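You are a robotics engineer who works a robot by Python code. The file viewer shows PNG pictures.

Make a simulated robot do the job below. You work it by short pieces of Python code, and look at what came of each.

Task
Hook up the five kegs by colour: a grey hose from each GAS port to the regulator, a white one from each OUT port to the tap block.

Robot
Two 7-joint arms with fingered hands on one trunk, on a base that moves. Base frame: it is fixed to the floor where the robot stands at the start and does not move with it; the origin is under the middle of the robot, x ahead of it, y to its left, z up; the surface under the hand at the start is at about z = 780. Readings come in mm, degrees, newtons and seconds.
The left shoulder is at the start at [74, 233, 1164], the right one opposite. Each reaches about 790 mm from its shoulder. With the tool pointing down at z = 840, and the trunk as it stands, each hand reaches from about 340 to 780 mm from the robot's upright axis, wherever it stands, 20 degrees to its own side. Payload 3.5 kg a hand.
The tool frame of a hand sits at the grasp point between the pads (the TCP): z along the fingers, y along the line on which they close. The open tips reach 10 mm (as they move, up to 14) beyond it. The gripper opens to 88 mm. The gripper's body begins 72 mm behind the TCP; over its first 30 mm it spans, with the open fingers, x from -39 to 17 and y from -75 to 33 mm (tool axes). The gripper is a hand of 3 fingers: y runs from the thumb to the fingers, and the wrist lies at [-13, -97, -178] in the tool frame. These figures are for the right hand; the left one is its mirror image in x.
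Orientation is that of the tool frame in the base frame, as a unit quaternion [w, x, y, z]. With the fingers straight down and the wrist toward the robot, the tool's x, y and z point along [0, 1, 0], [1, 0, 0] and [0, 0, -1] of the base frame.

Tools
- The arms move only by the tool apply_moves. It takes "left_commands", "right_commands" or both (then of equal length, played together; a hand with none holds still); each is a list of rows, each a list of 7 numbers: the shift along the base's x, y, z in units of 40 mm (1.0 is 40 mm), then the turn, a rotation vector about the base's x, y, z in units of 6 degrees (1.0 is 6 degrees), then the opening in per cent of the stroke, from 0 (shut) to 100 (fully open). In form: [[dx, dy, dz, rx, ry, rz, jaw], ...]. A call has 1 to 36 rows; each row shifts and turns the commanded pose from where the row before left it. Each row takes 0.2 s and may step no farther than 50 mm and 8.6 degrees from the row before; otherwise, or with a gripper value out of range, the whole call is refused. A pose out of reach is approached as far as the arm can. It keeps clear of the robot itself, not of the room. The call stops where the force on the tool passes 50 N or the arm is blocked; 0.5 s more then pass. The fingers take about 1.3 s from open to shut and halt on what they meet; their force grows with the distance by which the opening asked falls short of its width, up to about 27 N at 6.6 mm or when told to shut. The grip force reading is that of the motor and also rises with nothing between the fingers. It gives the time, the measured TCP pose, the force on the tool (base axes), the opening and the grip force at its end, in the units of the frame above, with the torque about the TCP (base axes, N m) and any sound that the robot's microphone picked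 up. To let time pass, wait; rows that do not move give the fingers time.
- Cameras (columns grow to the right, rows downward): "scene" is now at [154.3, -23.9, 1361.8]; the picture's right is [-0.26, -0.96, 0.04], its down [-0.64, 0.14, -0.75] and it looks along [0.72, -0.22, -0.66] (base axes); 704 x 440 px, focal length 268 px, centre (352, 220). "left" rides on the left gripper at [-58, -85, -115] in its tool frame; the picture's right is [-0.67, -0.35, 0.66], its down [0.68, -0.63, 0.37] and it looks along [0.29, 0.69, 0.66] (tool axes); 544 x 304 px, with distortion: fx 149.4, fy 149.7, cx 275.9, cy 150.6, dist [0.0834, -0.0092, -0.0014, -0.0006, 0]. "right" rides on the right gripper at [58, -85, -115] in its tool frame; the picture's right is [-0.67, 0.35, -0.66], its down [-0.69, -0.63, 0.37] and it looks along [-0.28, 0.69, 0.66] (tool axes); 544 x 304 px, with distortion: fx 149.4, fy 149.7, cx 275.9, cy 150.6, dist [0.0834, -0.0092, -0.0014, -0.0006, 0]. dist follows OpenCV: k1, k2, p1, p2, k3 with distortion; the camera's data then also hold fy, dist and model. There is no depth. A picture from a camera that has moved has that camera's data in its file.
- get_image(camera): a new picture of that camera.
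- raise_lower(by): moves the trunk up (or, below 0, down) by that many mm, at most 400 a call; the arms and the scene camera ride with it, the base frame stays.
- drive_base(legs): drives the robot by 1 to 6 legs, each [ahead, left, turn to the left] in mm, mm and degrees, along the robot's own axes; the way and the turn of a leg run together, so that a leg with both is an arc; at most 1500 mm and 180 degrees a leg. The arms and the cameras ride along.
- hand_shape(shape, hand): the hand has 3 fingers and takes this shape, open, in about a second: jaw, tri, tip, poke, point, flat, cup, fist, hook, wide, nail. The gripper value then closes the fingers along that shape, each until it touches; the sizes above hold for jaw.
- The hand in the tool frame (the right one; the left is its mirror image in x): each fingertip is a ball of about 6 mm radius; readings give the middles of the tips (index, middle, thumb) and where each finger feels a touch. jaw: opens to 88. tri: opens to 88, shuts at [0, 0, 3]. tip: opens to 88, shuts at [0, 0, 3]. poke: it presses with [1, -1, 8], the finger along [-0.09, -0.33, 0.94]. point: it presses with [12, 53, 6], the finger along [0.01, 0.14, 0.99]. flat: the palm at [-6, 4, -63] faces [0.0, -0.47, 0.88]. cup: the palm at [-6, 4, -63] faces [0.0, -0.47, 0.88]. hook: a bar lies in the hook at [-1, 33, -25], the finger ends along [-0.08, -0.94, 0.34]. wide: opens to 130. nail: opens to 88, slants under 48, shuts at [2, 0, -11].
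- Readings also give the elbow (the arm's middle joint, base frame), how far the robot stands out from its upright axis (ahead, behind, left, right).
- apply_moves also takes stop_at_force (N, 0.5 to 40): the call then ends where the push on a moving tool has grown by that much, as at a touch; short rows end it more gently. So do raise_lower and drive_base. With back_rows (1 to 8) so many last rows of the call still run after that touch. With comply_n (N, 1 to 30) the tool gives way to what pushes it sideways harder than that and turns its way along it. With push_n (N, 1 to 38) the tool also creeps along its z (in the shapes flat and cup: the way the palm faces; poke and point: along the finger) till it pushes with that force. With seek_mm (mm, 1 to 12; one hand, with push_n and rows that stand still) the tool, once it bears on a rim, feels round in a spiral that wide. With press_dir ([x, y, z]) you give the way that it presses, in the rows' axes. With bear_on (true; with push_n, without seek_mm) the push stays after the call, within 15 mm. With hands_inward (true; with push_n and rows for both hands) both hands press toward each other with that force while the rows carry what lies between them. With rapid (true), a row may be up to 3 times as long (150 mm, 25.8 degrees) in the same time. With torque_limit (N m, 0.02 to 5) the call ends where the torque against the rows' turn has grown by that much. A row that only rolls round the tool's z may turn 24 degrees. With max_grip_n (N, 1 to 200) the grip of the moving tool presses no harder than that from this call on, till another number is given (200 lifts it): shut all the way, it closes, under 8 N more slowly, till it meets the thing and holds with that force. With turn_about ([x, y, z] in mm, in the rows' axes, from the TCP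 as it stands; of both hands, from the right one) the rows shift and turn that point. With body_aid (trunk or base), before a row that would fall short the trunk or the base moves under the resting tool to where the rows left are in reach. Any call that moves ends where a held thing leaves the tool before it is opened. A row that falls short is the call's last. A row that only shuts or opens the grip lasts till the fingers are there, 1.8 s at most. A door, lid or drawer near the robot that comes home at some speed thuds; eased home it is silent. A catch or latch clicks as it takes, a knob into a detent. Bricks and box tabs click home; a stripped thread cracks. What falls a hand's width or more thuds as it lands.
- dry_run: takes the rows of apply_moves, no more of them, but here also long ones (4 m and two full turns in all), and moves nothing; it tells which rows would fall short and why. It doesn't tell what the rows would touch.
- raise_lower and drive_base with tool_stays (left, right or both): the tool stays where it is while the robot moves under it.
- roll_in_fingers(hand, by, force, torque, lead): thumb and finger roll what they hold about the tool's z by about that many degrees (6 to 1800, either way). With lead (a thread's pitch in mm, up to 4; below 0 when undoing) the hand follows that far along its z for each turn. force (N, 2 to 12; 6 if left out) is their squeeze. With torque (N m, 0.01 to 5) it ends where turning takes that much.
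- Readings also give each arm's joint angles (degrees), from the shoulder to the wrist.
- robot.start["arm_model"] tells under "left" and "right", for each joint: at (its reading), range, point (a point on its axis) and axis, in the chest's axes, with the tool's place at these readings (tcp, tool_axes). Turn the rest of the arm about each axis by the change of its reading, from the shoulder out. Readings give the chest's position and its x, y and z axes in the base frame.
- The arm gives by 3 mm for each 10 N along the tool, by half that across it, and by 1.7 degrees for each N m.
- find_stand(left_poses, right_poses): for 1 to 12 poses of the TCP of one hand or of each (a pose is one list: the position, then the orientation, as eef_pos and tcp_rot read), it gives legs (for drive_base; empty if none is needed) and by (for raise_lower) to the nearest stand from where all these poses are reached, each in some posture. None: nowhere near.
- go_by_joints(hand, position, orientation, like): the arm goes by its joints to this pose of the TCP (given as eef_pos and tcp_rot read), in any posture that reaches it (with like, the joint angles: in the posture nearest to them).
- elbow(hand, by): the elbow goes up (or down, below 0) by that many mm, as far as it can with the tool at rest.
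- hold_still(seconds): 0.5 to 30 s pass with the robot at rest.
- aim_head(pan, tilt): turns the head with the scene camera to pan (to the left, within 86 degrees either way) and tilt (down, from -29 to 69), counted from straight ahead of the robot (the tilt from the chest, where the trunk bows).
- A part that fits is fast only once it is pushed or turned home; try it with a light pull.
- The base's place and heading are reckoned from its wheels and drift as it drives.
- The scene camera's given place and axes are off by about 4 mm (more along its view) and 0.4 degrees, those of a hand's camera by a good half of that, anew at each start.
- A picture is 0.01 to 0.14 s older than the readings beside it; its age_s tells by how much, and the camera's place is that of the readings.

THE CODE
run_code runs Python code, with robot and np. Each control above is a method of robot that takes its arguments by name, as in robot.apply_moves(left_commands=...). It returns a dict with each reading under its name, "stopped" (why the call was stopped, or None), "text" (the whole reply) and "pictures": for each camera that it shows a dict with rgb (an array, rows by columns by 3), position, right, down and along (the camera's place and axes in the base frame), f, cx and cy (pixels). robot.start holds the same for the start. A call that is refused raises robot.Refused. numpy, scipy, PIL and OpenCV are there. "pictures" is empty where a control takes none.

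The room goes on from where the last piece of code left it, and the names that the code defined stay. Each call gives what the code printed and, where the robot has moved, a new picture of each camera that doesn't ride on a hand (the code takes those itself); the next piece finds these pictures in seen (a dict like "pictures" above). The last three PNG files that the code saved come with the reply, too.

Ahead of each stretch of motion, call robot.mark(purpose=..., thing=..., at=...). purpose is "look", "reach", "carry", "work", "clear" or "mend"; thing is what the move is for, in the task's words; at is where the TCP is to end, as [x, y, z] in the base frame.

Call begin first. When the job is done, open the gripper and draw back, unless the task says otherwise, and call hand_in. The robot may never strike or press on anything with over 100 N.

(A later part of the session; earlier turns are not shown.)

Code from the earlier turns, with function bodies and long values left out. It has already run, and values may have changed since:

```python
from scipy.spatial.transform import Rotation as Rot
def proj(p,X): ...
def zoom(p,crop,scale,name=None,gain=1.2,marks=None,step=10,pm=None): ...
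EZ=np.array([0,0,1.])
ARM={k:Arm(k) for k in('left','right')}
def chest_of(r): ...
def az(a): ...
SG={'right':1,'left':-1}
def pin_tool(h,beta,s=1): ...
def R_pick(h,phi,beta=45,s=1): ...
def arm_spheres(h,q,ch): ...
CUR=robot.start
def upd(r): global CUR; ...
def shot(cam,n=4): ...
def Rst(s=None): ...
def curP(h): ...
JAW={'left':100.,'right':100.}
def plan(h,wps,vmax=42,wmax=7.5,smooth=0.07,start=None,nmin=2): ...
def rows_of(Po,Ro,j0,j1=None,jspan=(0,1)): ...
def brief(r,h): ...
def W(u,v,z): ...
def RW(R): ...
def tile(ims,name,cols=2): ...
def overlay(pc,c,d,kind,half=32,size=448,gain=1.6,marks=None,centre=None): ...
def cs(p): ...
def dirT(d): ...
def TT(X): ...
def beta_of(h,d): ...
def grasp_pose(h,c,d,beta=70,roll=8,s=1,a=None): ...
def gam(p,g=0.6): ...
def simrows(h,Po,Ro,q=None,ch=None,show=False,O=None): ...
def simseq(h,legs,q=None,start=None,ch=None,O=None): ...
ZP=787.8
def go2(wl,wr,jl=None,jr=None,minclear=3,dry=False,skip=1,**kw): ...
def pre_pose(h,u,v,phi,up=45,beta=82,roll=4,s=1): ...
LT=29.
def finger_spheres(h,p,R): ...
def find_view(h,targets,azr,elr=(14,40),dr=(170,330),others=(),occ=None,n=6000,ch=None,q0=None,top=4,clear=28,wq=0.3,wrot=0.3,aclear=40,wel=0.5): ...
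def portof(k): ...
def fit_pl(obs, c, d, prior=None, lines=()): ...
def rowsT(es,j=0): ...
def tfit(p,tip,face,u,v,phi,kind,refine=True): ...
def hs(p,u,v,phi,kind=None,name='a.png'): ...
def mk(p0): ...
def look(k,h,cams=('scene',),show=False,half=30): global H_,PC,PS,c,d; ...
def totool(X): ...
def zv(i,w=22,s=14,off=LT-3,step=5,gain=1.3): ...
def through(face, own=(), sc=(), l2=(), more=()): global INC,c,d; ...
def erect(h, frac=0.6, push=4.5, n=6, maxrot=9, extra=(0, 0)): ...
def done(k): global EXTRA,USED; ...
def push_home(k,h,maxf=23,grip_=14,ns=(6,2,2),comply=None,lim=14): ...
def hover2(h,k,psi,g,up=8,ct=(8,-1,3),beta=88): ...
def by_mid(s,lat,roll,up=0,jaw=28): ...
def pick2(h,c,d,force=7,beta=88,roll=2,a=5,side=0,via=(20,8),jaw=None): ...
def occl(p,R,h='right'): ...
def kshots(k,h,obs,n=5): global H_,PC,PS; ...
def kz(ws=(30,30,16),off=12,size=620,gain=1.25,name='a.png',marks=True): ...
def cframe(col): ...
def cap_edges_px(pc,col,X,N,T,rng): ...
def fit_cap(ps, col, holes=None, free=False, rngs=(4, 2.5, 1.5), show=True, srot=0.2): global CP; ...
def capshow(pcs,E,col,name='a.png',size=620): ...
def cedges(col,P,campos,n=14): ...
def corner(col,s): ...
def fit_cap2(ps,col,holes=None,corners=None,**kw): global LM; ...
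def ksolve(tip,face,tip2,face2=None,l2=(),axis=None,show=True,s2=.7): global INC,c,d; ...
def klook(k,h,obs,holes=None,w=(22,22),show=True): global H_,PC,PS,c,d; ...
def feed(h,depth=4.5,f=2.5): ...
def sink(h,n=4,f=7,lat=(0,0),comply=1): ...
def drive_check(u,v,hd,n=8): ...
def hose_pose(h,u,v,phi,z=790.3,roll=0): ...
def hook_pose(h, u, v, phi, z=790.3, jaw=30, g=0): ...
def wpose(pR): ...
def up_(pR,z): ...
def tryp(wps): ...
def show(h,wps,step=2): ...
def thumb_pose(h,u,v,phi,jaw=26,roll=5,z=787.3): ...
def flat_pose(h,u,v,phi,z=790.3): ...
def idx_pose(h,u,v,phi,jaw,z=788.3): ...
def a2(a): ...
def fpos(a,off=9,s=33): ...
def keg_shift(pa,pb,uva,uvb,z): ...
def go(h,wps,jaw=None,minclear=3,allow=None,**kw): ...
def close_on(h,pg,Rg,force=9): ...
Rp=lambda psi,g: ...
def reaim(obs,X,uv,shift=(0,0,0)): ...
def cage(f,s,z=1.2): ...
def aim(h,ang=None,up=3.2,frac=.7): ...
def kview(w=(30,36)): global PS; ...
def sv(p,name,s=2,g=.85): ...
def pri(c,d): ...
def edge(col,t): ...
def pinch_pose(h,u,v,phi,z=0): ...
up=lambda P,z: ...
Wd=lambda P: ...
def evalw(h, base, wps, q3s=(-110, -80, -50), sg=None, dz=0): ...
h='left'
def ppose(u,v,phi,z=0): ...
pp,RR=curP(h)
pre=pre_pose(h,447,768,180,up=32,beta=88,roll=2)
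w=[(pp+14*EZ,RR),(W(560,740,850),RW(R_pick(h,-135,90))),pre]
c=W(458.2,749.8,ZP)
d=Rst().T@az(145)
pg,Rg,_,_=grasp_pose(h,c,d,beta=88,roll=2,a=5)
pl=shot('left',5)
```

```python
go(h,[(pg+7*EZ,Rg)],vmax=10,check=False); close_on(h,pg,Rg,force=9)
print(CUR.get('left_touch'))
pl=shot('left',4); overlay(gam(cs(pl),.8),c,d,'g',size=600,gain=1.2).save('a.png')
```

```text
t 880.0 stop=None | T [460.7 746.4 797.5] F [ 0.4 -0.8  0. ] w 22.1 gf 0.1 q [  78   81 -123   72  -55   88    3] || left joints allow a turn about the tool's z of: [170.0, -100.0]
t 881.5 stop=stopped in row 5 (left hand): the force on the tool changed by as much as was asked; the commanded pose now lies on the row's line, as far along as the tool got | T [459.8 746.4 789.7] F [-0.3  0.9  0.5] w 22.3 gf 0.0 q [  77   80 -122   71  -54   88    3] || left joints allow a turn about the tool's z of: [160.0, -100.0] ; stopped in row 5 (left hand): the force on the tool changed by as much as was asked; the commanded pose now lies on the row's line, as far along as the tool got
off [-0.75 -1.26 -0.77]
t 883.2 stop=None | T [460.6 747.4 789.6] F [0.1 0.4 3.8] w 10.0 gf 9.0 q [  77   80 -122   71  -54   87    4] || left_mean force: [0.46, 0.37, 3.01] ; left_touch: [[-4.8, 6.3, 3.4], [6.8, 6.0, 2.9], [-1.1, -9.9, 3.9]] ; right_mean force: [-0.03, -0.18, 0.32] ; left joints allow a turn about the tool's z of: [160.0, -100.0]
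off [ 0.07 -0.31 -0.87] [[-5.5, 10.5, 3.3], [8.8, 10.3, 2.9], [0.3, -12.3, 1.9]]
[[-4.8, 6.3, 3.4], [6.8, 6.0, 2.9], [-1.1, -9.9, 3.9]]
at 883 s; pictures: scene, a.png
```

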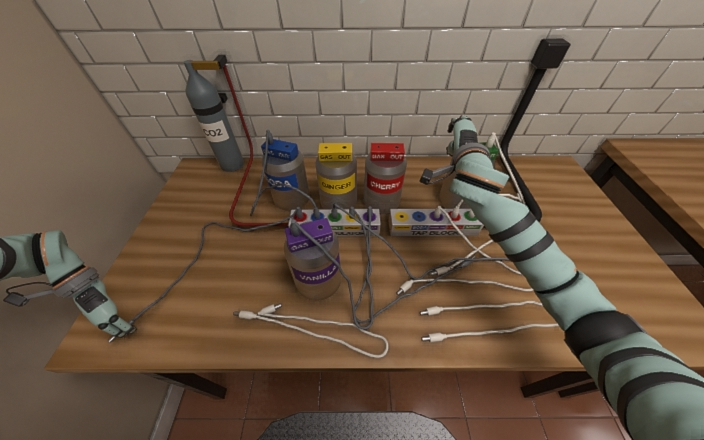

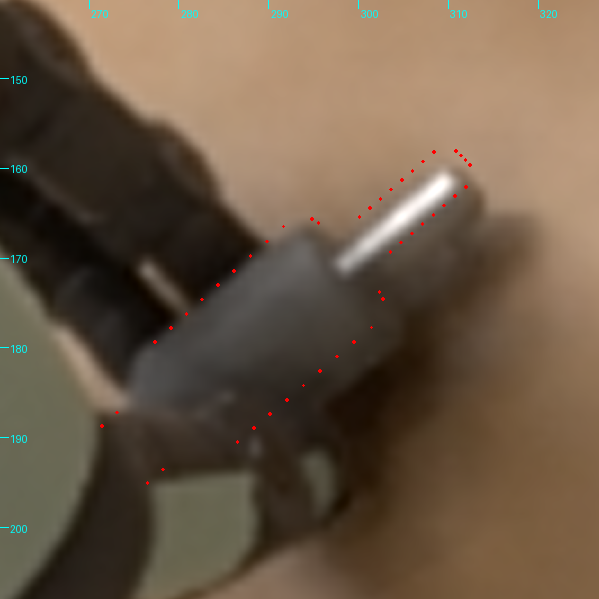

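```python
k='Gred'; Hg=portof(k); ch=chest_of(CUR); C_,CR_=ch
hv=hover2(h,k,-12,82,ct=(3,-1.5,3),up=9)
pp,RR=curP(h)
w1=[(pp+25*EZ,RR),(W(510,700,890),Rp(-33,32)),(W(610,570,1020),Rp(-28,66))]
w2=[(W(700,420,1065),Rp(-20,77)),(W(800,245,1050),Rp(-13,81)),(hv[0]+6*EZ+Rst().T@az(150)*15,hv[1]),hv]
simseq(h,[('w1',w1),('w2',w2)])
q,e=ARM[h].ik(CR_.T@(hv[0]-C_),CR_.T@hv[1],np.array([85,25,-75,60,-15,-5,10.]),30,margin=5); S,_=arm_spheres(h,q,ch); O=occl(*hv,h)
vs=find_view('right',[Hg+2*EZ,Hg+12*EZ],(-125,-75),elr=(12,26),dr=(120,260),others=[np.vstack([S,finger_spheres(h,*hv)])],occ=[O,O],aclear=35,top=6,n=9000)
```

```text
w1 12 {'qend': array([  84.,  100., -101.,  104.,   -4.,   54.,  -21.]), 'err': 0.0, 'marg': 25, 'clear': (33, 'table', 2)}
w2 13 {'qend': array([ 80.,  25., -70.,  58.,  26.,   1., -35.]), 'err': 0.0, 'marg': 35, 'clear': (21, 'post1', 12)}
278 found
tcp [917.  80. 971.] cam [ 773.   98. 1023.] az -125 el 19 L 126 rot 29 sc 4.85 [ 81.  36. -71.  40.  70. -11.  27.] [61. 37.]
tcp [ 919.   86. 1045.] cam [ 766.   79. 1026.] az -123 el 18 L 146 rot 39 sc 4.09 [ 72.  37. -48.  49.  -7.   4.  56.] [39. 40.]
tcp [ 918.   67. 1033.] cam [ 764.   64. 1035.] az -120 el 20 L 162 rot 38 sc 3.93 [ 80.  43. -69.  49.  21.   1.  49.] [49. 20.]
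tcp [914.  78. 992.] cam [ 762.   77. 1015.] az -124 el 13 L 146 rot 32 sc 3.55 [ 77.  38. -67.  43.  24.   5.  58.] [78. 60.]
tcp [ 927.   76. 1018.] cam [ 774.   64. 1026.] az -117 el 17 L 154 rot 37 sc 4.23 [ 81.  36. -73.  33.  16.  17.  59.] [34. 47.]
tcp [ 928.  101. 1021.] cam [ 774.   92. 1025.] az -123 el 19 L 131 rot 36 sc 4.06 [ 79.  34. -63.  37.  10.  10.  58.] [58. 77.]
at 883 s; pictures: none, as the robot has not moved
```

```python
robot.mark(purpose='carry',thing='grey hose plug to the GAS port of the red keg',at=[float(x) for x in hv[0]])
ob=(vs[5][1],vs[5][2])
r=go2(w1+w2[:1],[ob],vmax=26,skip=2)
print(CUR['left_fingertips'],CUR.get('left_touch'))
pl=shot('left'); sv(pl,'b.png',2); ps=shot('scene'); zoom(gam(cs(ps),.85),(130,110,430,340),4.5,name='a.png',gain=1.05,step=20)
```

```text
22 rows (50, 'table', 2, 'left', 2) 0 [ 81.  80. -83. 108.  26.  16. -27.] [ 79.  34. -63.  37.   8.  10.  59.] 
t 889.0 stop=None | T [ 700.   417.5 1064.9] F [ 0.2  0.7 -0.4] w 9.9 gf 8.9 q [ 80  80 -82 109  25  15 -25] || left_touch: [[-4.9, 7.3, 3.1], [8.1, 7.0, 3.4], [-0.8, -8.0, 2.9]] ; left joints allow a turn about the tool's z of: [60.0, -100.0] ; right joints allow a turn about the tool's z of: [100.0, -20.0]
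t 889.0 stop=None | T [ 927.3   99.7 1021.9] F [-0.6 -0.   1.1] w 28.0 gf 0.0 q [ 78  36 -62  42  12   7  56] || left_touch: [[-4.9, 7.3, 3.1], [8.1, 7.0, 3.4], [-0.8, -8.0, 2.9]] ; left joints allow a turn about the tool's z of: [60.0, -100.0] ; right joints allow a turn about the tool's z of: [100.0, -20.0]
[[-4.9, 9.8, 4.4], [10.8, 10.3, 4.0], [-0.9, -11.9, 1.8]] [[-4.9, 7.3, 3.1], [8.1, 7.0, 3.4], [-0.8, -8.0, 2.9]]
at 891 s; pictures: scene, b.png, a.png
```

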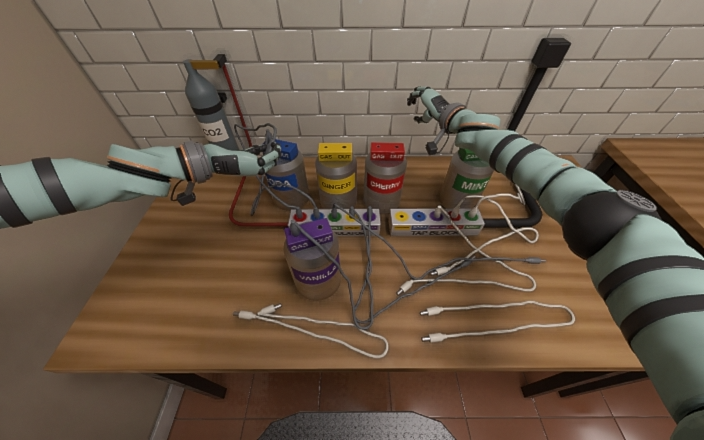

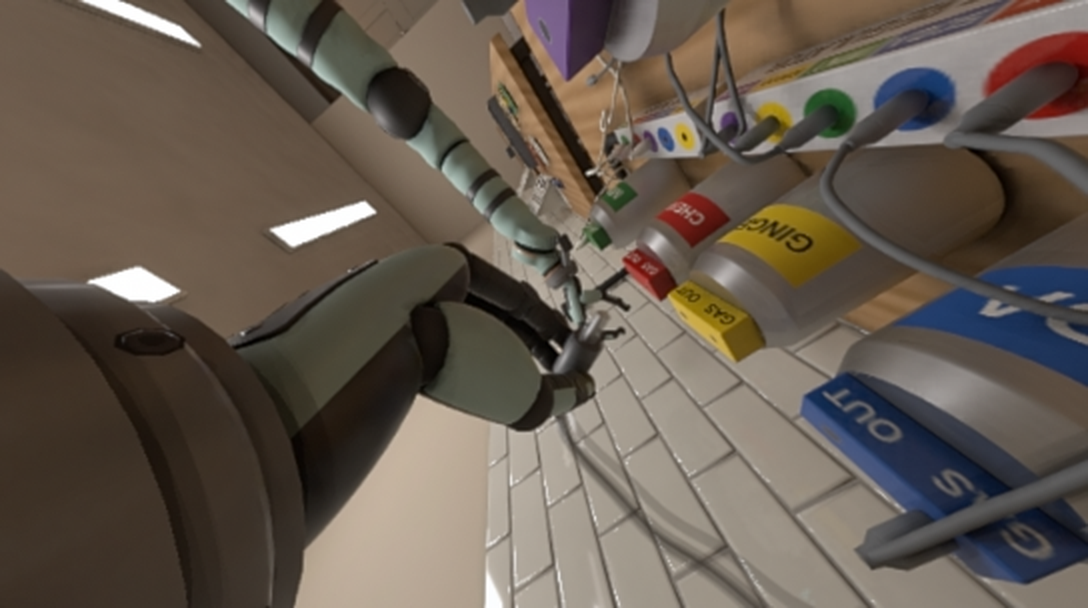

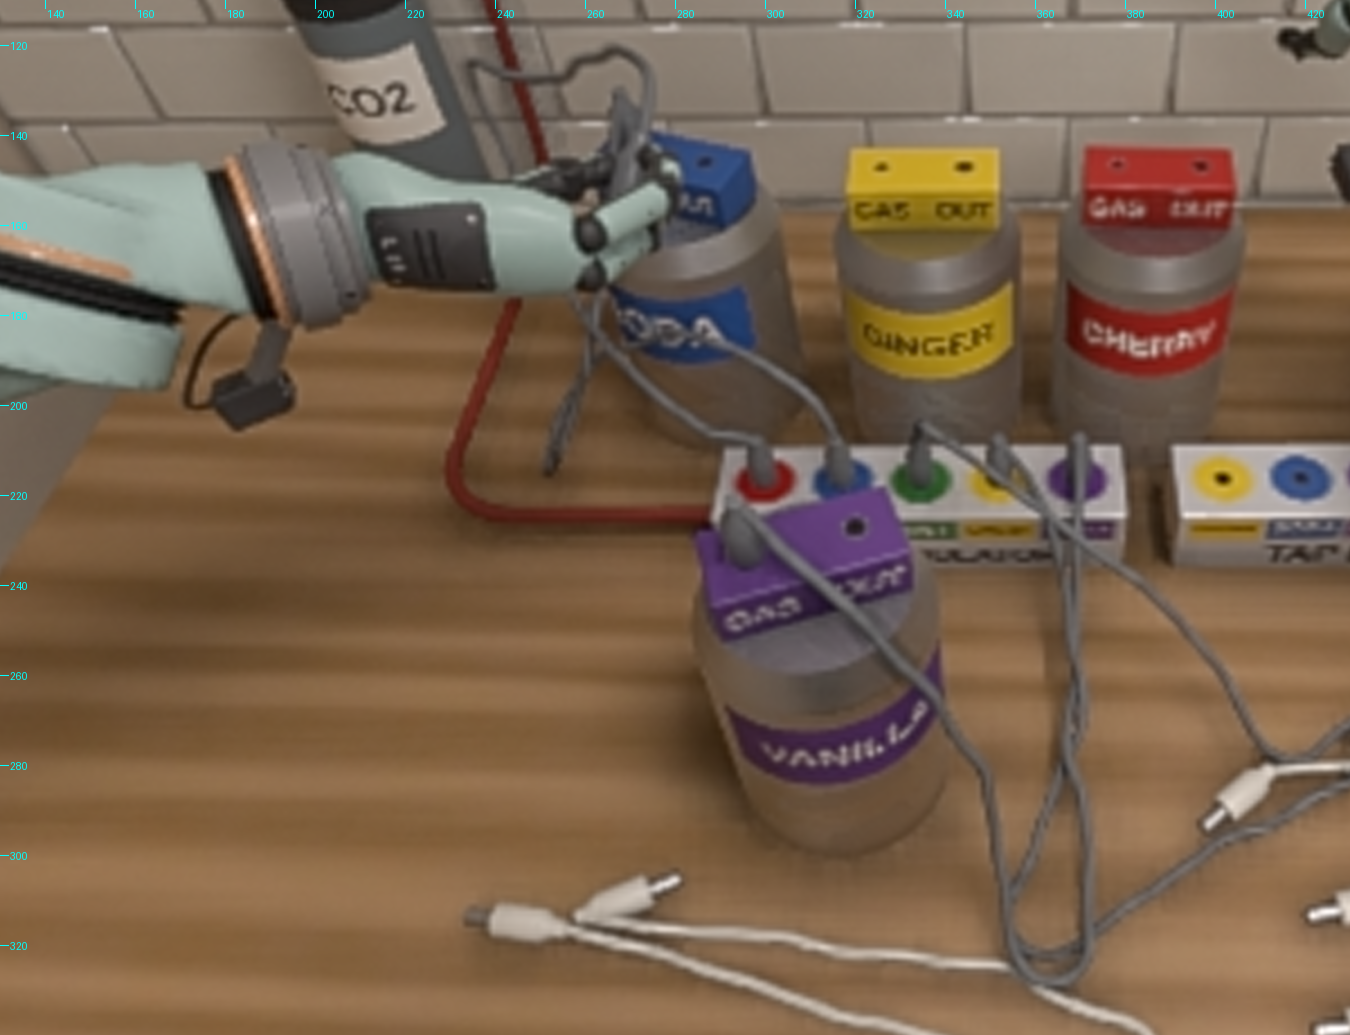

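```python
import time
time.sleep(2.5)
pl=shot('left',4); ps=shot('scene',4); a=cs(pl); pp,RR=curP(h)
tile([zoom(gam(a,.75),(260,140,330,225),9,step=5,gain=1.3),zoom(gam(cs(ps),.85),(190,90,330,240),5.1,gain=1.05,step=20)],'a.png',2)
for be in (88,110,130):
    dd=RR@pin_tool('left',be); cc=pp+RR@np.array([-3,-1,3]); print(be,proj(a,np.array([cc+LT*dd,cc+13*dd,cc-12*dd])).round(1).tolist())
```

```text
88 [[311.0, 160.0], [298.5, 170.9], [280.4, 186.7]]
110 [[303.4, 157.3], [295.0, 170.0], [283.7, 187.2]]
130 [[293.8, 157.9], [290.9, 170.4], [287.2, 186.7]]
at 896 s; pictures: a.png
```

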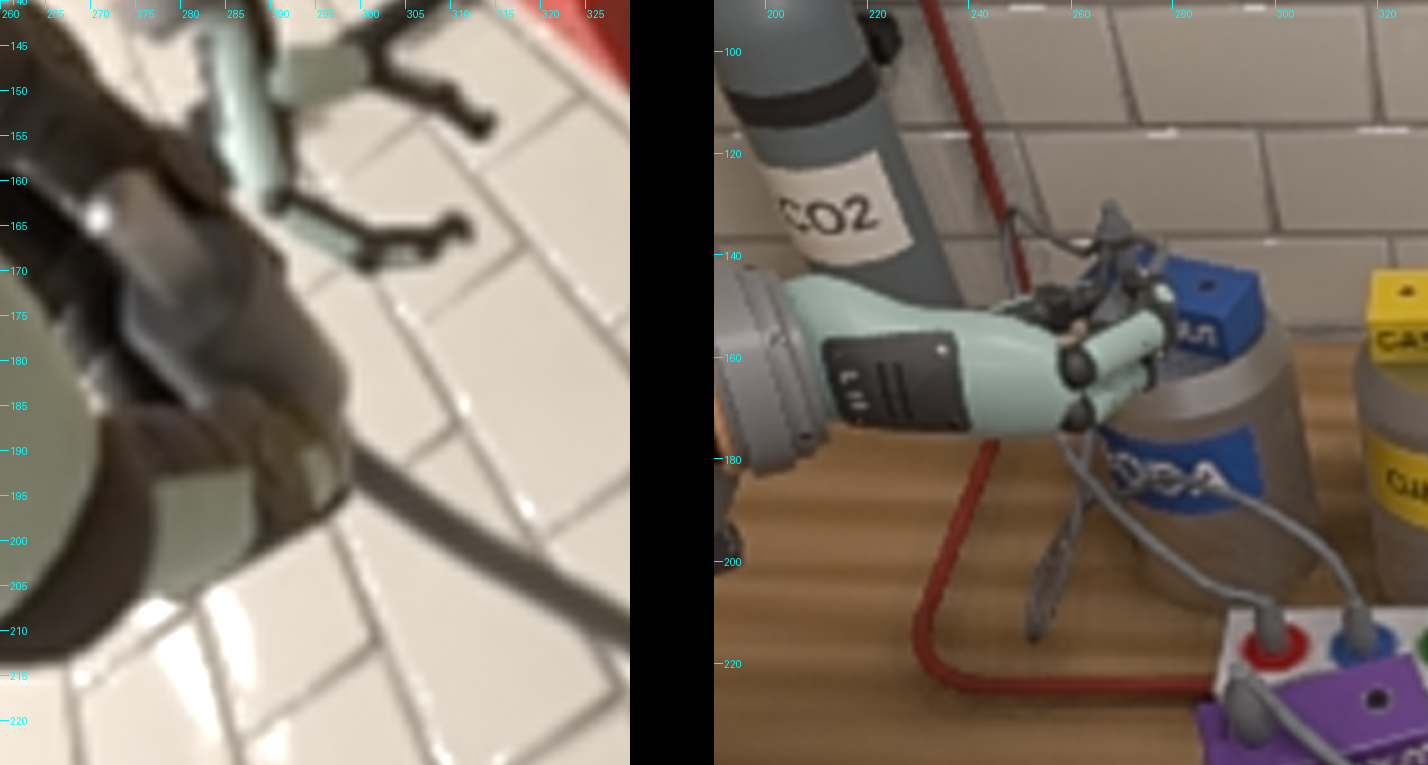

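```python
PL=pre_pose(h,600,555,-85,up=0,beta=88,roll=2)
w=[(W(668,478,1020),Rp(15,55)),(W(620,535,925),Rp(68,20)),up(PL,42)]
robot.mark(purpose='mend',thing='set the turned grey plug straight in the fingers on the table',at=[float(x) for x in PL[0]])
r=go(h,w,vmax=28)
print(CUR['left_fingertips'],CUR.get('left_touch'))
pl=shot('left',3); ps=shot('scene',2); a=cs(pl)
tile([zoom(gam(a,.75),(250,135,330,225),8,step=5,gain=1.3),zoom(gam(a,.85),(130,0,460,304),2.37,gain=1.05,step=0)],'a.png',2)
```

```text
t 901.3 stop=None | T [600.4 557.3 833.9] F [-0.5 -0.6  0.2] w 8.5 gf 9.3 q [ 39  75 -53 118  50 -68  92] || left_touch: [[-5.2, 7.5, 2.8], -, [-1.9, -6.8, 2.8]] ; left joints allow a turn about the tool's z of: [30.0, -60.0]
[[-6.4, 11.3, 4.0], [9.0, 6.7, 2.7], [-1.1, -11.1, 2.2]] [[-5.2, 7.5, 2.8], None, [-1.9, -6.8, 2.8]]
at 901 s; pictures: scene, a.png
```

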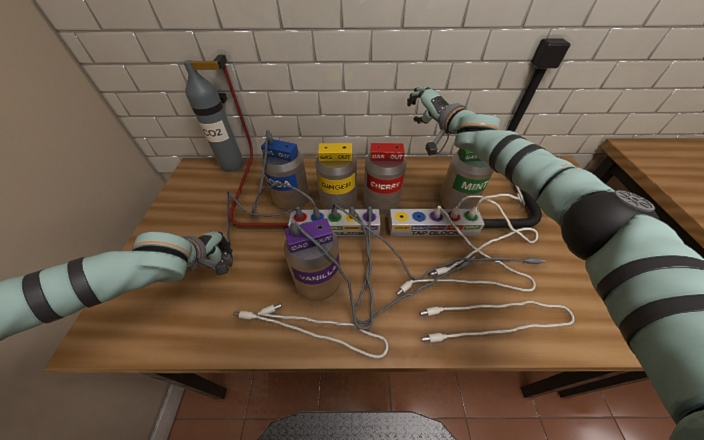

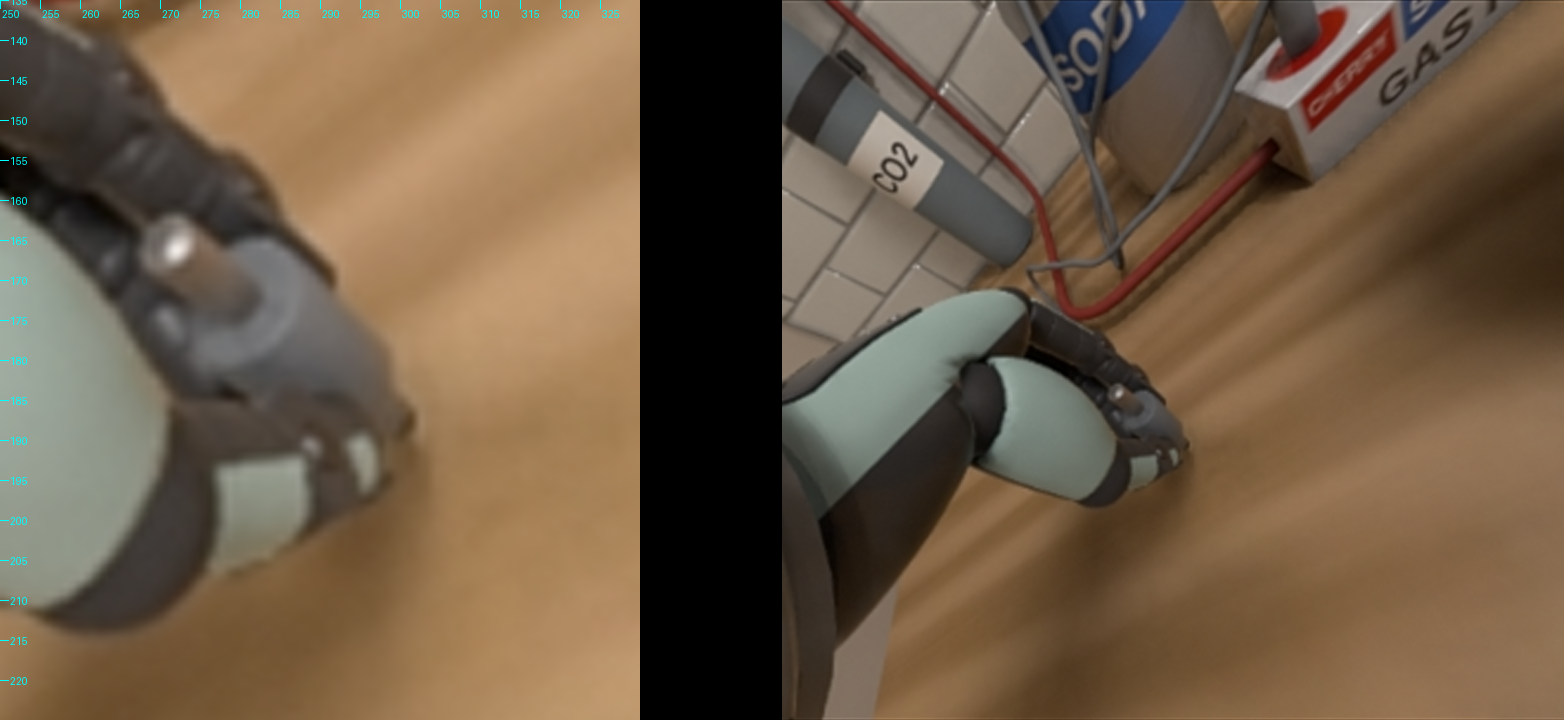

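```python
pp,RR=curP(h); T_=np.array([CUR['left_touch'][0],CUR['left_touch'][2]]); mid=T_.mean(0)
c,d=fit_pl([(a,LT,(271.3,166),.5),(a,13,(279.7,173),.5)],pp+RR@mid,RR@pin_tool(h,170),prior=pri)
print('ct',(RR.T@(c-pp)).round(1),'dt',(RR.T@d).round(2),'beta',beta_of(h,d),'neck end',TT(c-24*d))
r=go(h,[(pp-30*EZ,RR)],vmax=4,stop_at_force=1.5,smooth=0,check=False); print(CUR['left_fingertips'],CUR.get('left_touch'))
pl=shot('left',3); a=cs(pl)
tile([zoom(gam(a,.75),(250,135,330,225),8,step=5,gain=1.3),zoom(gam(a,.85),(130,0,460,304),2.37,gain=1.05,step=0)],'a.png',2)
```

```text
res [-0.4  0.5  0.8 -1.2] tip sd [2.4 1.6 2.5]
ct [-2.8 -0.6 -1. ] dt [-0.19 -0.1  -0.98] beta 169.0696834020042 neck end [602.9 558.4 811.4]
t 903.6 stop=stopped in row 8 (left hand): the force on the tool changed by as much as was asked; the commanded pose now lies on the row's line, as far along as the tool got | T [599.4 558.  813.8] F [-1.3 -0.3  0.6] w 7.6 gf 8.8 q [ 37  73 -54 116  46 -66  92] || left_touch: [[-5.2, 6.2, 4.5], [4.9, 4.9, 6.0], [-0.6, -8.1, 1.8]] ; left joints allow a turn about the tool's z of: [30.0, -60.0] ; stopped in row 8 (left hand): the force on the tool changed by as much as was asked; the commanded pose now lies on the row's line, as far along as the tool got
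[[-6.1, 9.9, 4.7], [8.8, 5.4, 2.0], [-0.1, -11.6, 1.9]] [[-5.2, 6.2, 4.5], [4.9, 4.9, 6.0], [-0.6, -8.1, 1.8]]
at 904 s; pictures: scene, a.png
```

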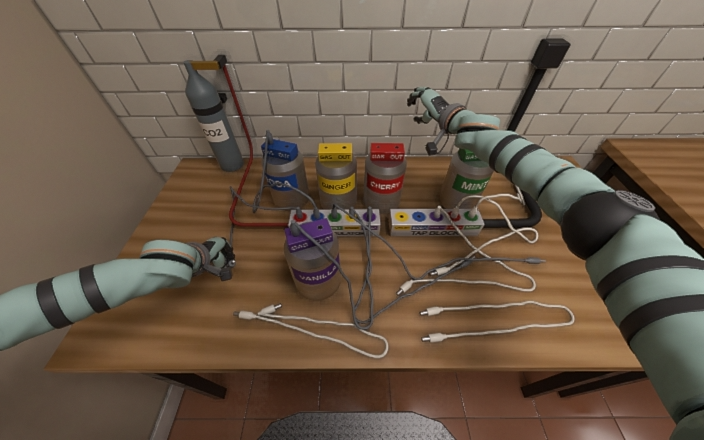

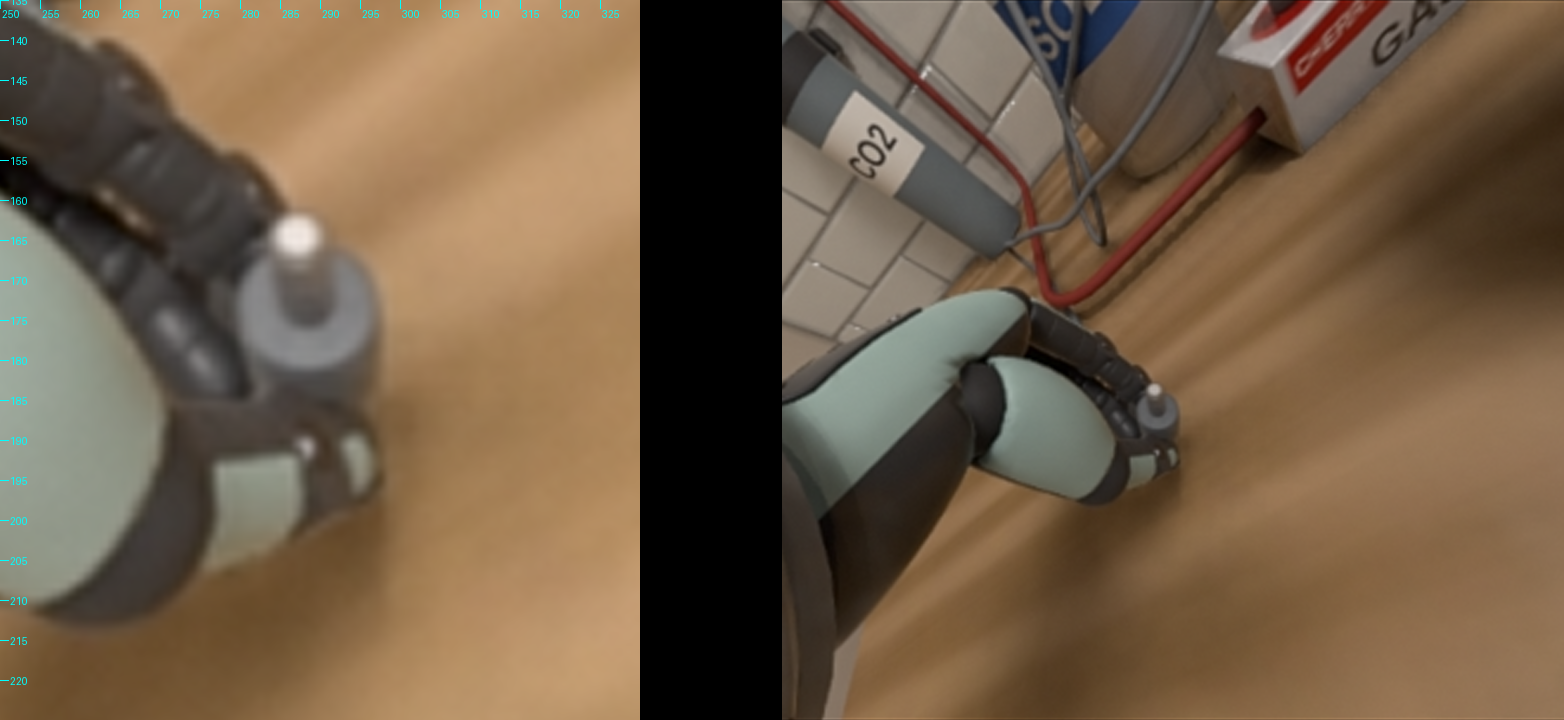

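```python
pp,RR=curP(h); e=lambda du,dv,dz: W(du,dv,dz)-W(0,0,0)
r=go(h,[(pp+e(-1,-5,-7),RR),(pp+e(-2,-8,-17),RR)],vmax=3,stop_at_force=3.5,check=False); print(CUR['left_fingertips'],CUR.get('left_touch'))
pl=shot('left',3); a=cs(pl)
tile([zoom(gam(a,.75),(250,135,330,225),8,step=5,gain=1.3),zoom(gam(a,.85),(130,0,460,304),2.37,gain=1.05,step=0)],'a.png',2)
```

```text
t 909.0 stop=stopped in row 9 (left hand): the force on the tool changed by as much as was asked; the commanded pose now lies on the row's line, as far along as the tool got | T [598.6 550.5 798.3] F [ 0.6 -0.1  2.2] w 8.2 gf 6.5 q [ 36  70 -54 115  44 -66  93] || left_touch: [[-3.6, 7.6, 4.8], [6.4, 3.7, 8.2], [-2.5, -9.5, 2.0]] ; left joints allow a turn about the tool's z of: [40.0, -70.0] ; stopped in row 9 (left hand): the force on the tool changed by as much as was asked; the commanded pose now lies on the row's line, as far along as the tool got
[[-5.2, 11.2, 3.9], [8.3, 5.9, 0.7], [-0.3, -12.5, 3.4]] [[-3.6, 7.6, 4.8], [6.4, 3.7, 8.2], [-2.5, -9.5, 2.0]]
at 909 s; pictures: scene, a.png
```

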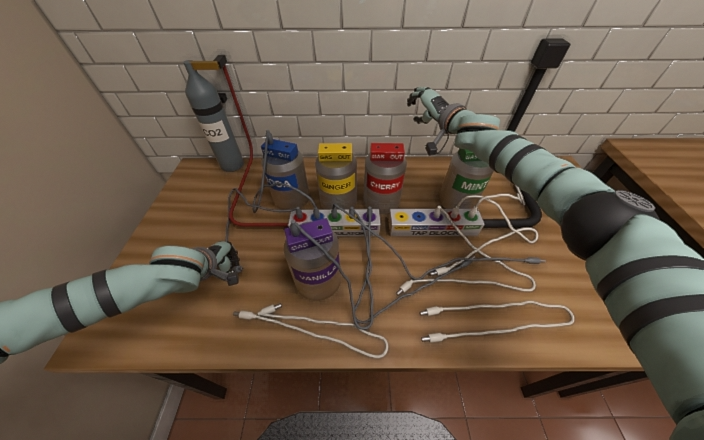

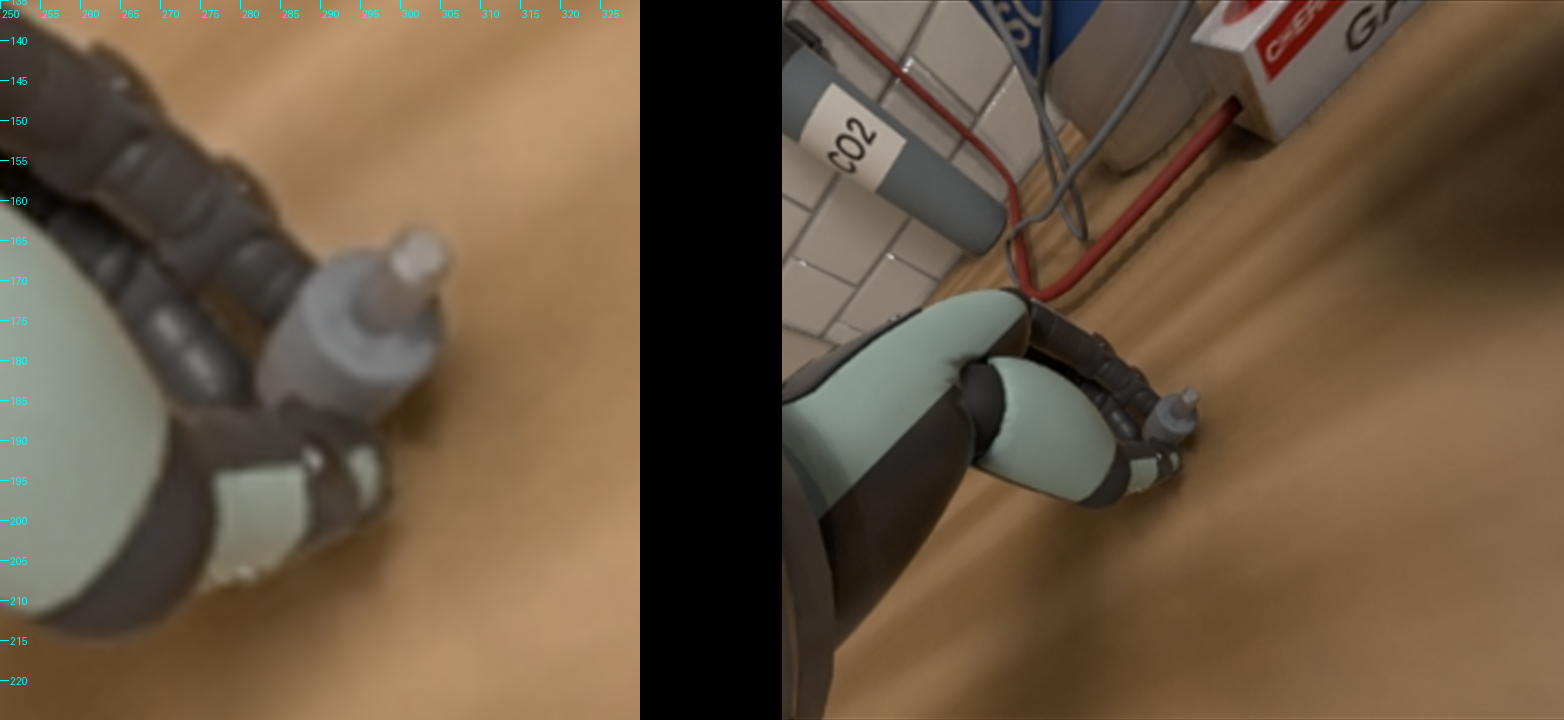

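```python
r=upd(robot.apply_moves(left_commands=rowsT([(0,0,0),(0,0,-1),(0,0,-1)],26) if False else [[0,0,0,0,0,0,18],[0,0,-1/40,0,0,0,26],[0,0,-1/40,0,0,0,26]])); JAW[h]=26; brief(r,h)
time.sleep(1)
pl=shot('left',4); a=cs(pl)
tile([zoom(gam(a,.75),(250,135,340,225),8,step=5,gain=1.3),zoom(gam(a,.85),(130,0,460,304),2.37,gain=1.05,step=0)],'a.png',2)
```

```text
t 910.5 stop=None | T [598.7 549.4 795.9] F [-1.8 -1.   0.2] w 22.7 gf 0.1 q [ 36  70 -54 115  43 -66  93] || left joints allow a turn about the tool's z of: [40.0, -120.0]
at 911 s; pictures: scene, a.png
```

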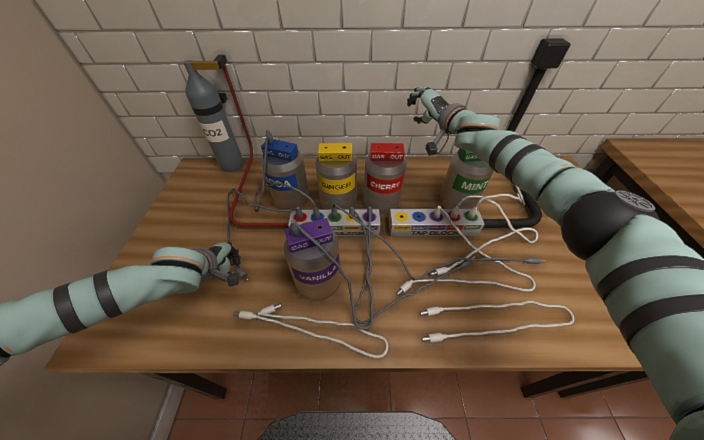

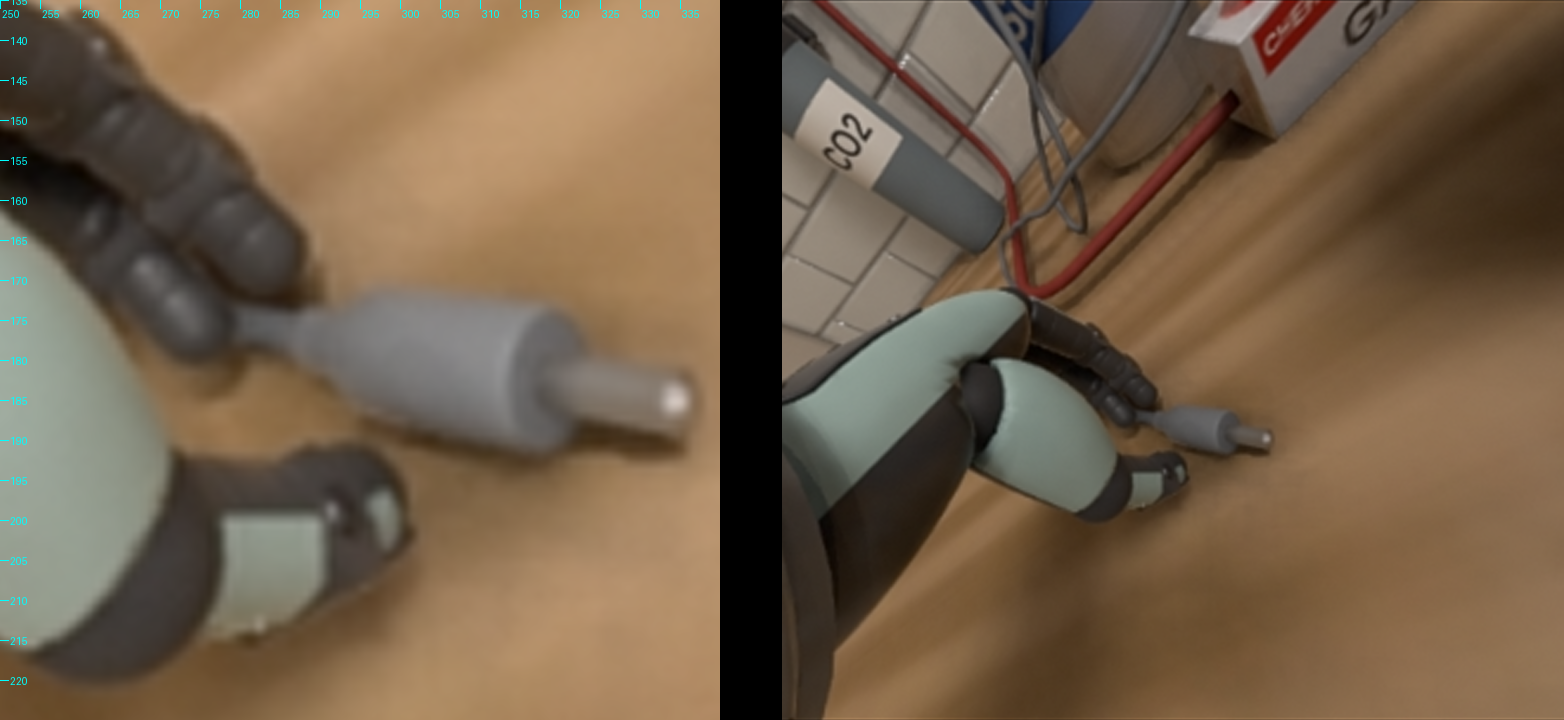

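```python
c,d=tfit(pl,(334,185),(317.8,182.3),590,535,-125,'g'); 
ps=shot('scene',5)
tile([overlay(gam(cs(pl),.8),c,d,'g',size=600,gain=1.2),zoom(gam(cs(ps),.85),(190,150,330,300),5.5,gain=1.05,step=20)],'a.png',2); sv(pl,'b.png',2)
```

```text
res [ 1.6  0.3 -1.9 -0.4]
[589.9 535.1 787.8] (-132.5, 0.4)
fit [(33, 0.68)] sd [0.6 0.3 0.7 0.9 1.7]
plug [590.6 534.9 787.9] (-133.8, 0.2)
at 911 s; pictures: a.png, b.png
```

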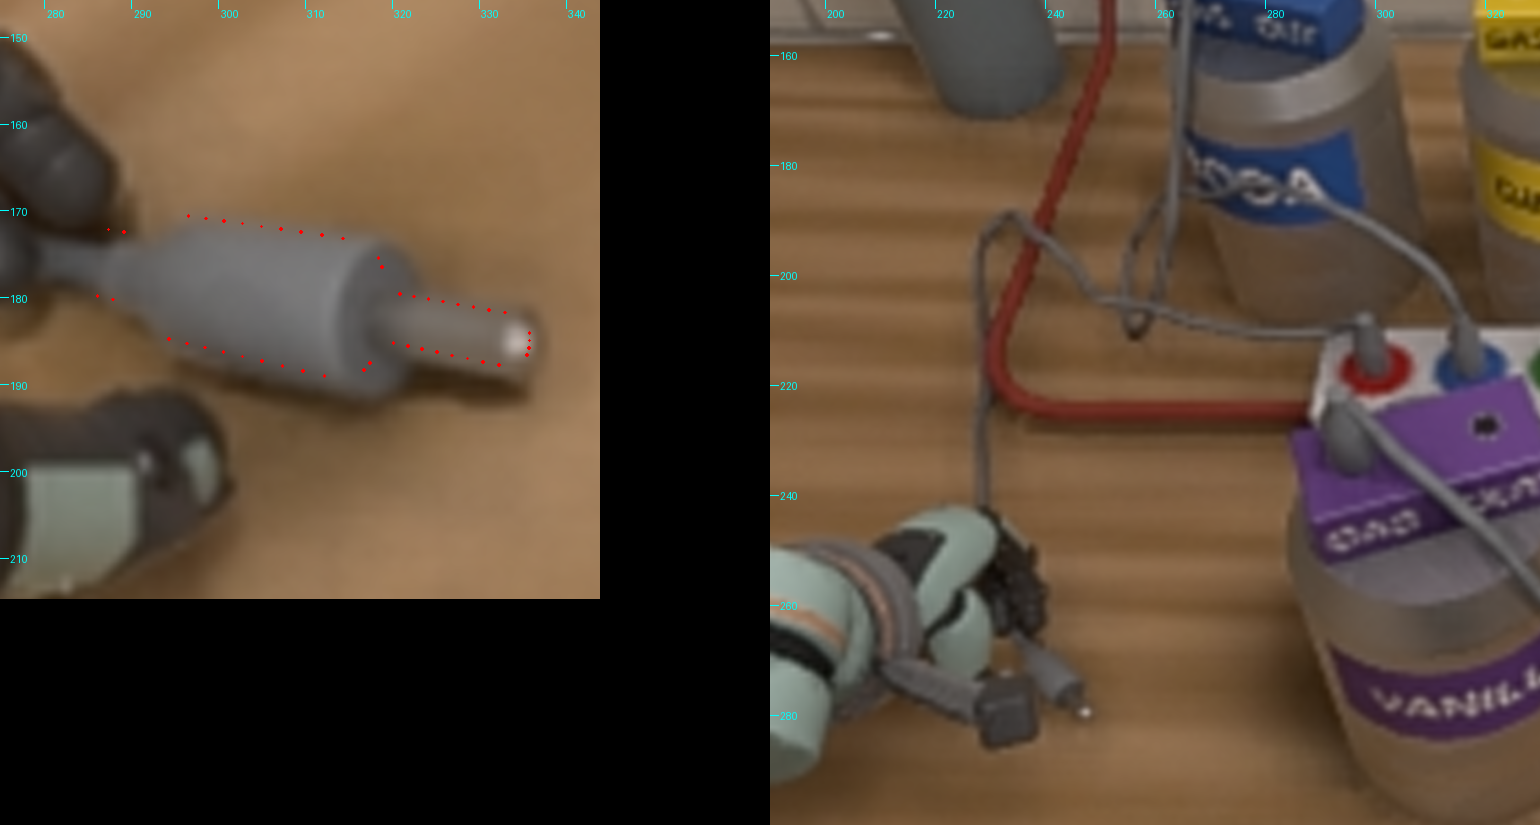

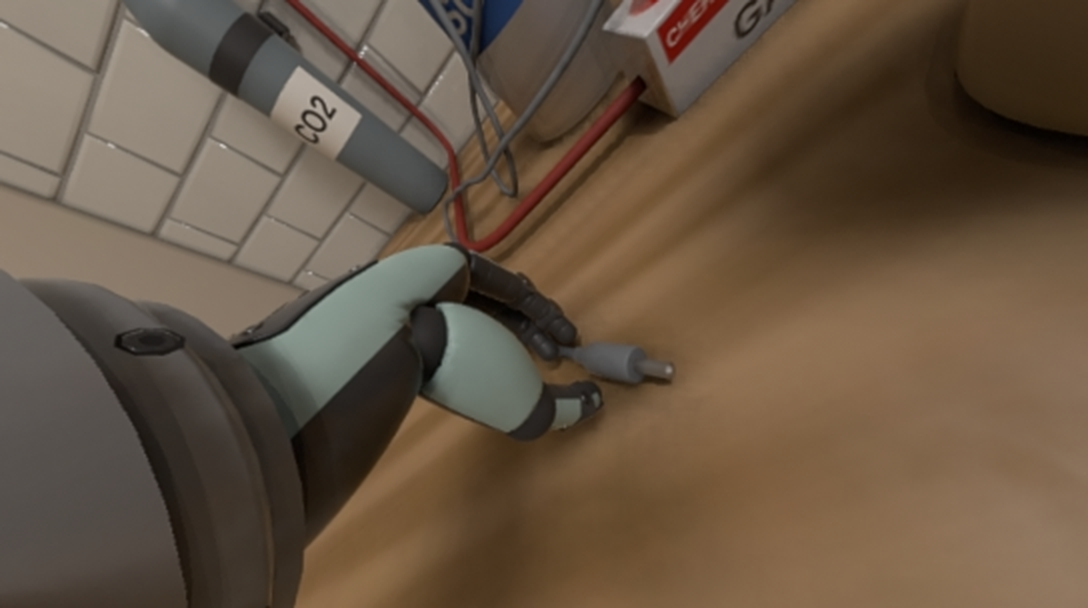

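```python
def Rq(phi,dl,ro):
    p=az(phi)*np.cos(np.radians(dl))-EZ*np.sin(np.radians(dl)); f=az(phi-90*SG[h]); z0=np.cross(p,f)*(-SG[h]); 
    if z0[2]>0 and dl<89: z0=-z0
    z=z0*np.cos(np.radians(ro))+f*np.sin(np.radians(ro)); x=SG[h]*p; return RW(np.stack([x,np.cross(z,x),z],1))
print(np.degrees(Rot.from_matrix(Rq(-134,0,0)@RW(R_pick(h,-134,90)).T).magnitude()),np.degrees(Rot.from_matrix(Rq(-102,85,82)@hv[1].T).magnitude()))
pg,Rg,_,_=grasp_pose(h,c,d,beta=88,roll=2,a=4.5); pp,RR=curP(h)
go(h,[(pp+13*EZ,RR),(pg+17*EZ,Rg)],vmax=10,wmax=7,check=False)
pl=shot('left',5); overlay(gam(cs(pl),.8),c,d,'g',size=600,gain=1.2).save('a.png')
wc=[(pg+35*EZ,Rg),(W(640,490,960),Rq(-115,5,30)),(W(720,400,1075),Rq(-100,12,55)),(W(790,280,1085),Rq(-100,40,75)),(W(830,210,1045),Rq(-102,78,82)),hv]
simseq(h,[('carry',wc)],start=(pg,Rg))
```

```text
3.508555482165498e-15 12.133832166245831
t 913.2 stop=None | T [591.1 536.4 807. ] F [ 0.6 -0.2 -0.9] w 23.5 gf 0.0 q [ 53  79 -74 104  93 -26  -2] || left joints allow a turn about the tool's z of: [0.0, 0.0]
carry 23 {'qend': array([ 80.,  25., -68.,  59., -66.,   1.,  57.]), 'err': 0.0, 'marg': 19, 'clear': (-7, 'post1', 11)}
at 913 s; pictures: scene, a.png
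```

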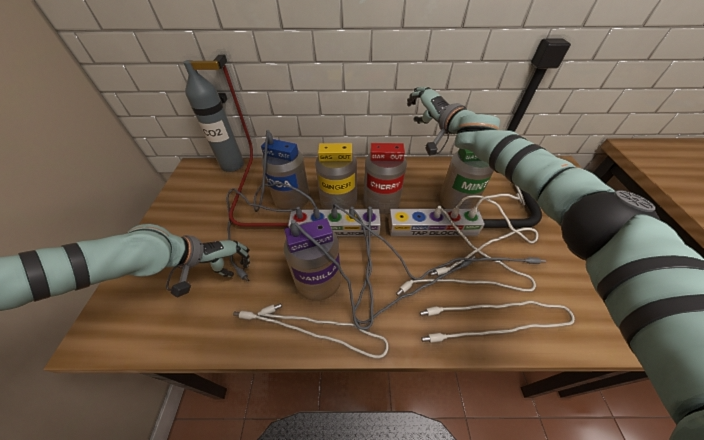

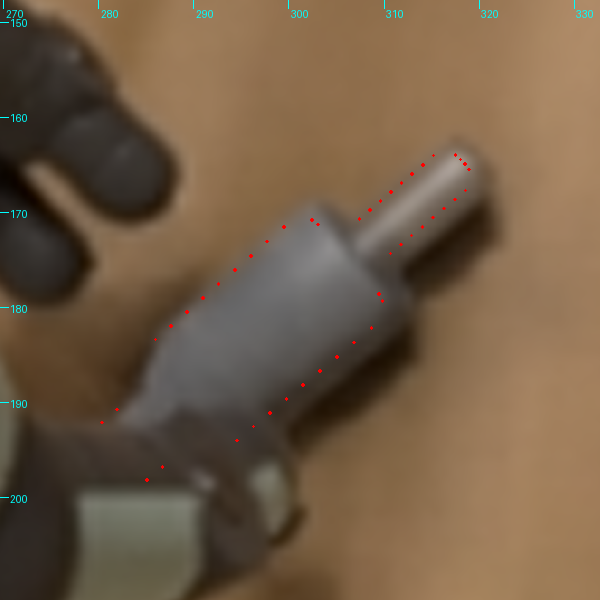

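```python
wc=[(pg+35*EZ,Rg),(W(640,490,960),Rq(-115,5,30)),(W(725,400,1080),Rq(-102,12,52)),(W(795,285,1105),Rq(-103,42,70)),(W(832,212,1052),Rq(-103,74,78)),hv]
Po,Ro=plan(h,wc,start=(pg,Rg)); simrows(h,Po[1:],Ro[1:],show=True)
```

```text
[592. 526. 804.] [ 53.  78. -74. 104.  90. -25.  -1.] 0.0 (34, 'table', 2)
[597. 521. 838.] [ 54.  81. -73. 109.  83. -24.   9.] 0.0 (66, 'table', 2)
[607. 511. 871.] [ 52.  83. -67. 114.  65. -24.  29.] 0.0 (97, 'purple', 1)
[617. 501. 900.] [ 45.  83. -57. 118.  49. -27.  46.] 0.0 (92, 'purple', 1)
[628. 491. 929.] [ 40.  81. -48. 122.  38. -33.  58.] 0.0 (94, 'purple', 0)
[642. 477. 959.] [ 37.  77. -41. 124.  31. -40.  66.] 0.0 (96, 'purple', 2)
[660. 458. 990.] [ 39.  71. -38. 125.  27. -48.  70.] 0.0 (87, 'purple', 9)
[ 680.  437. 1018.] [ 42.  65. -37. 124.  23. -55.  71.] 0.0 (61, 'post1', 9)
[ 700.  416. 1046.] [ 46.  58. -37. 122.  19. -61.  72.] 0.0 (40, 'post1', 9)
[ 720.  392. 1071.] [ 50.  52. -39. 119.  13. -63.  71.] 0.0 (31, 'post1', 9)
[ 739.  365. 1085.] [ 54.  47. -42. 114.   6. -61.  68.] 0.0 (28, 'post1', 9)
[ 754.  341. 1091.] [ 58.  45. -45. 109.  -0. -57.  66.] 0.0 (29, 'post1', 9)
[ 768.  318. 1096.] [ 61.  42. -49. 104.  -6. -53.  63.] 0.0 (38, 'post1', 8)
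[ 782.  295. 1100.] [ 65.  39. -52.  98. -13. -48.  61.] 0.0 (34, 'post1', 8)
[ 795.  274. 1098.] [ 68.  37. -55.  93. -19. -44.  59.] 0.0 (25, 'post1', 11)
[ 804.  256. 1090.] [ 70.  35. -59.  88. -24. -40.  58.] 0.0 (17, 'post1', 11)
[ 812.  240. 1079.] [ 73.  33. -62.  83. -28. -36.  56.] 0.0 (12, 'post1', 11)
[ 820.  224. 1067.] [ 75.  31. -65.  78. -32. -32.  54.] 0.0 (9, 'post1', 11)
[ 828.  210. 1055.] [ 77.  29. -68.  73. -37. -28.  53.] 0.0 (11, 'post1', 11)
[ 833.  199. 1042.] [ 79.  28. -71.  68. -42. -21.  52.] 0.0 (14, 'post1', 12)
[ 837.  192. 1029.] [ 80.  27. -72.  64. -48. -12.  52.] 0.0 (19, 'post1', 12)
[ 839.  187. 1019.] [ 80.  26. -70.  60. -56.  -3.  51.] 0.0 (20, 'post1', 12)
[ 840.  185. 1015.] [ 80.  25. -68.  59. -58.   1.  49.] 0.0 (20, 'post1', 12)
at 913 s; pictures: none, as the robot has not moved
```

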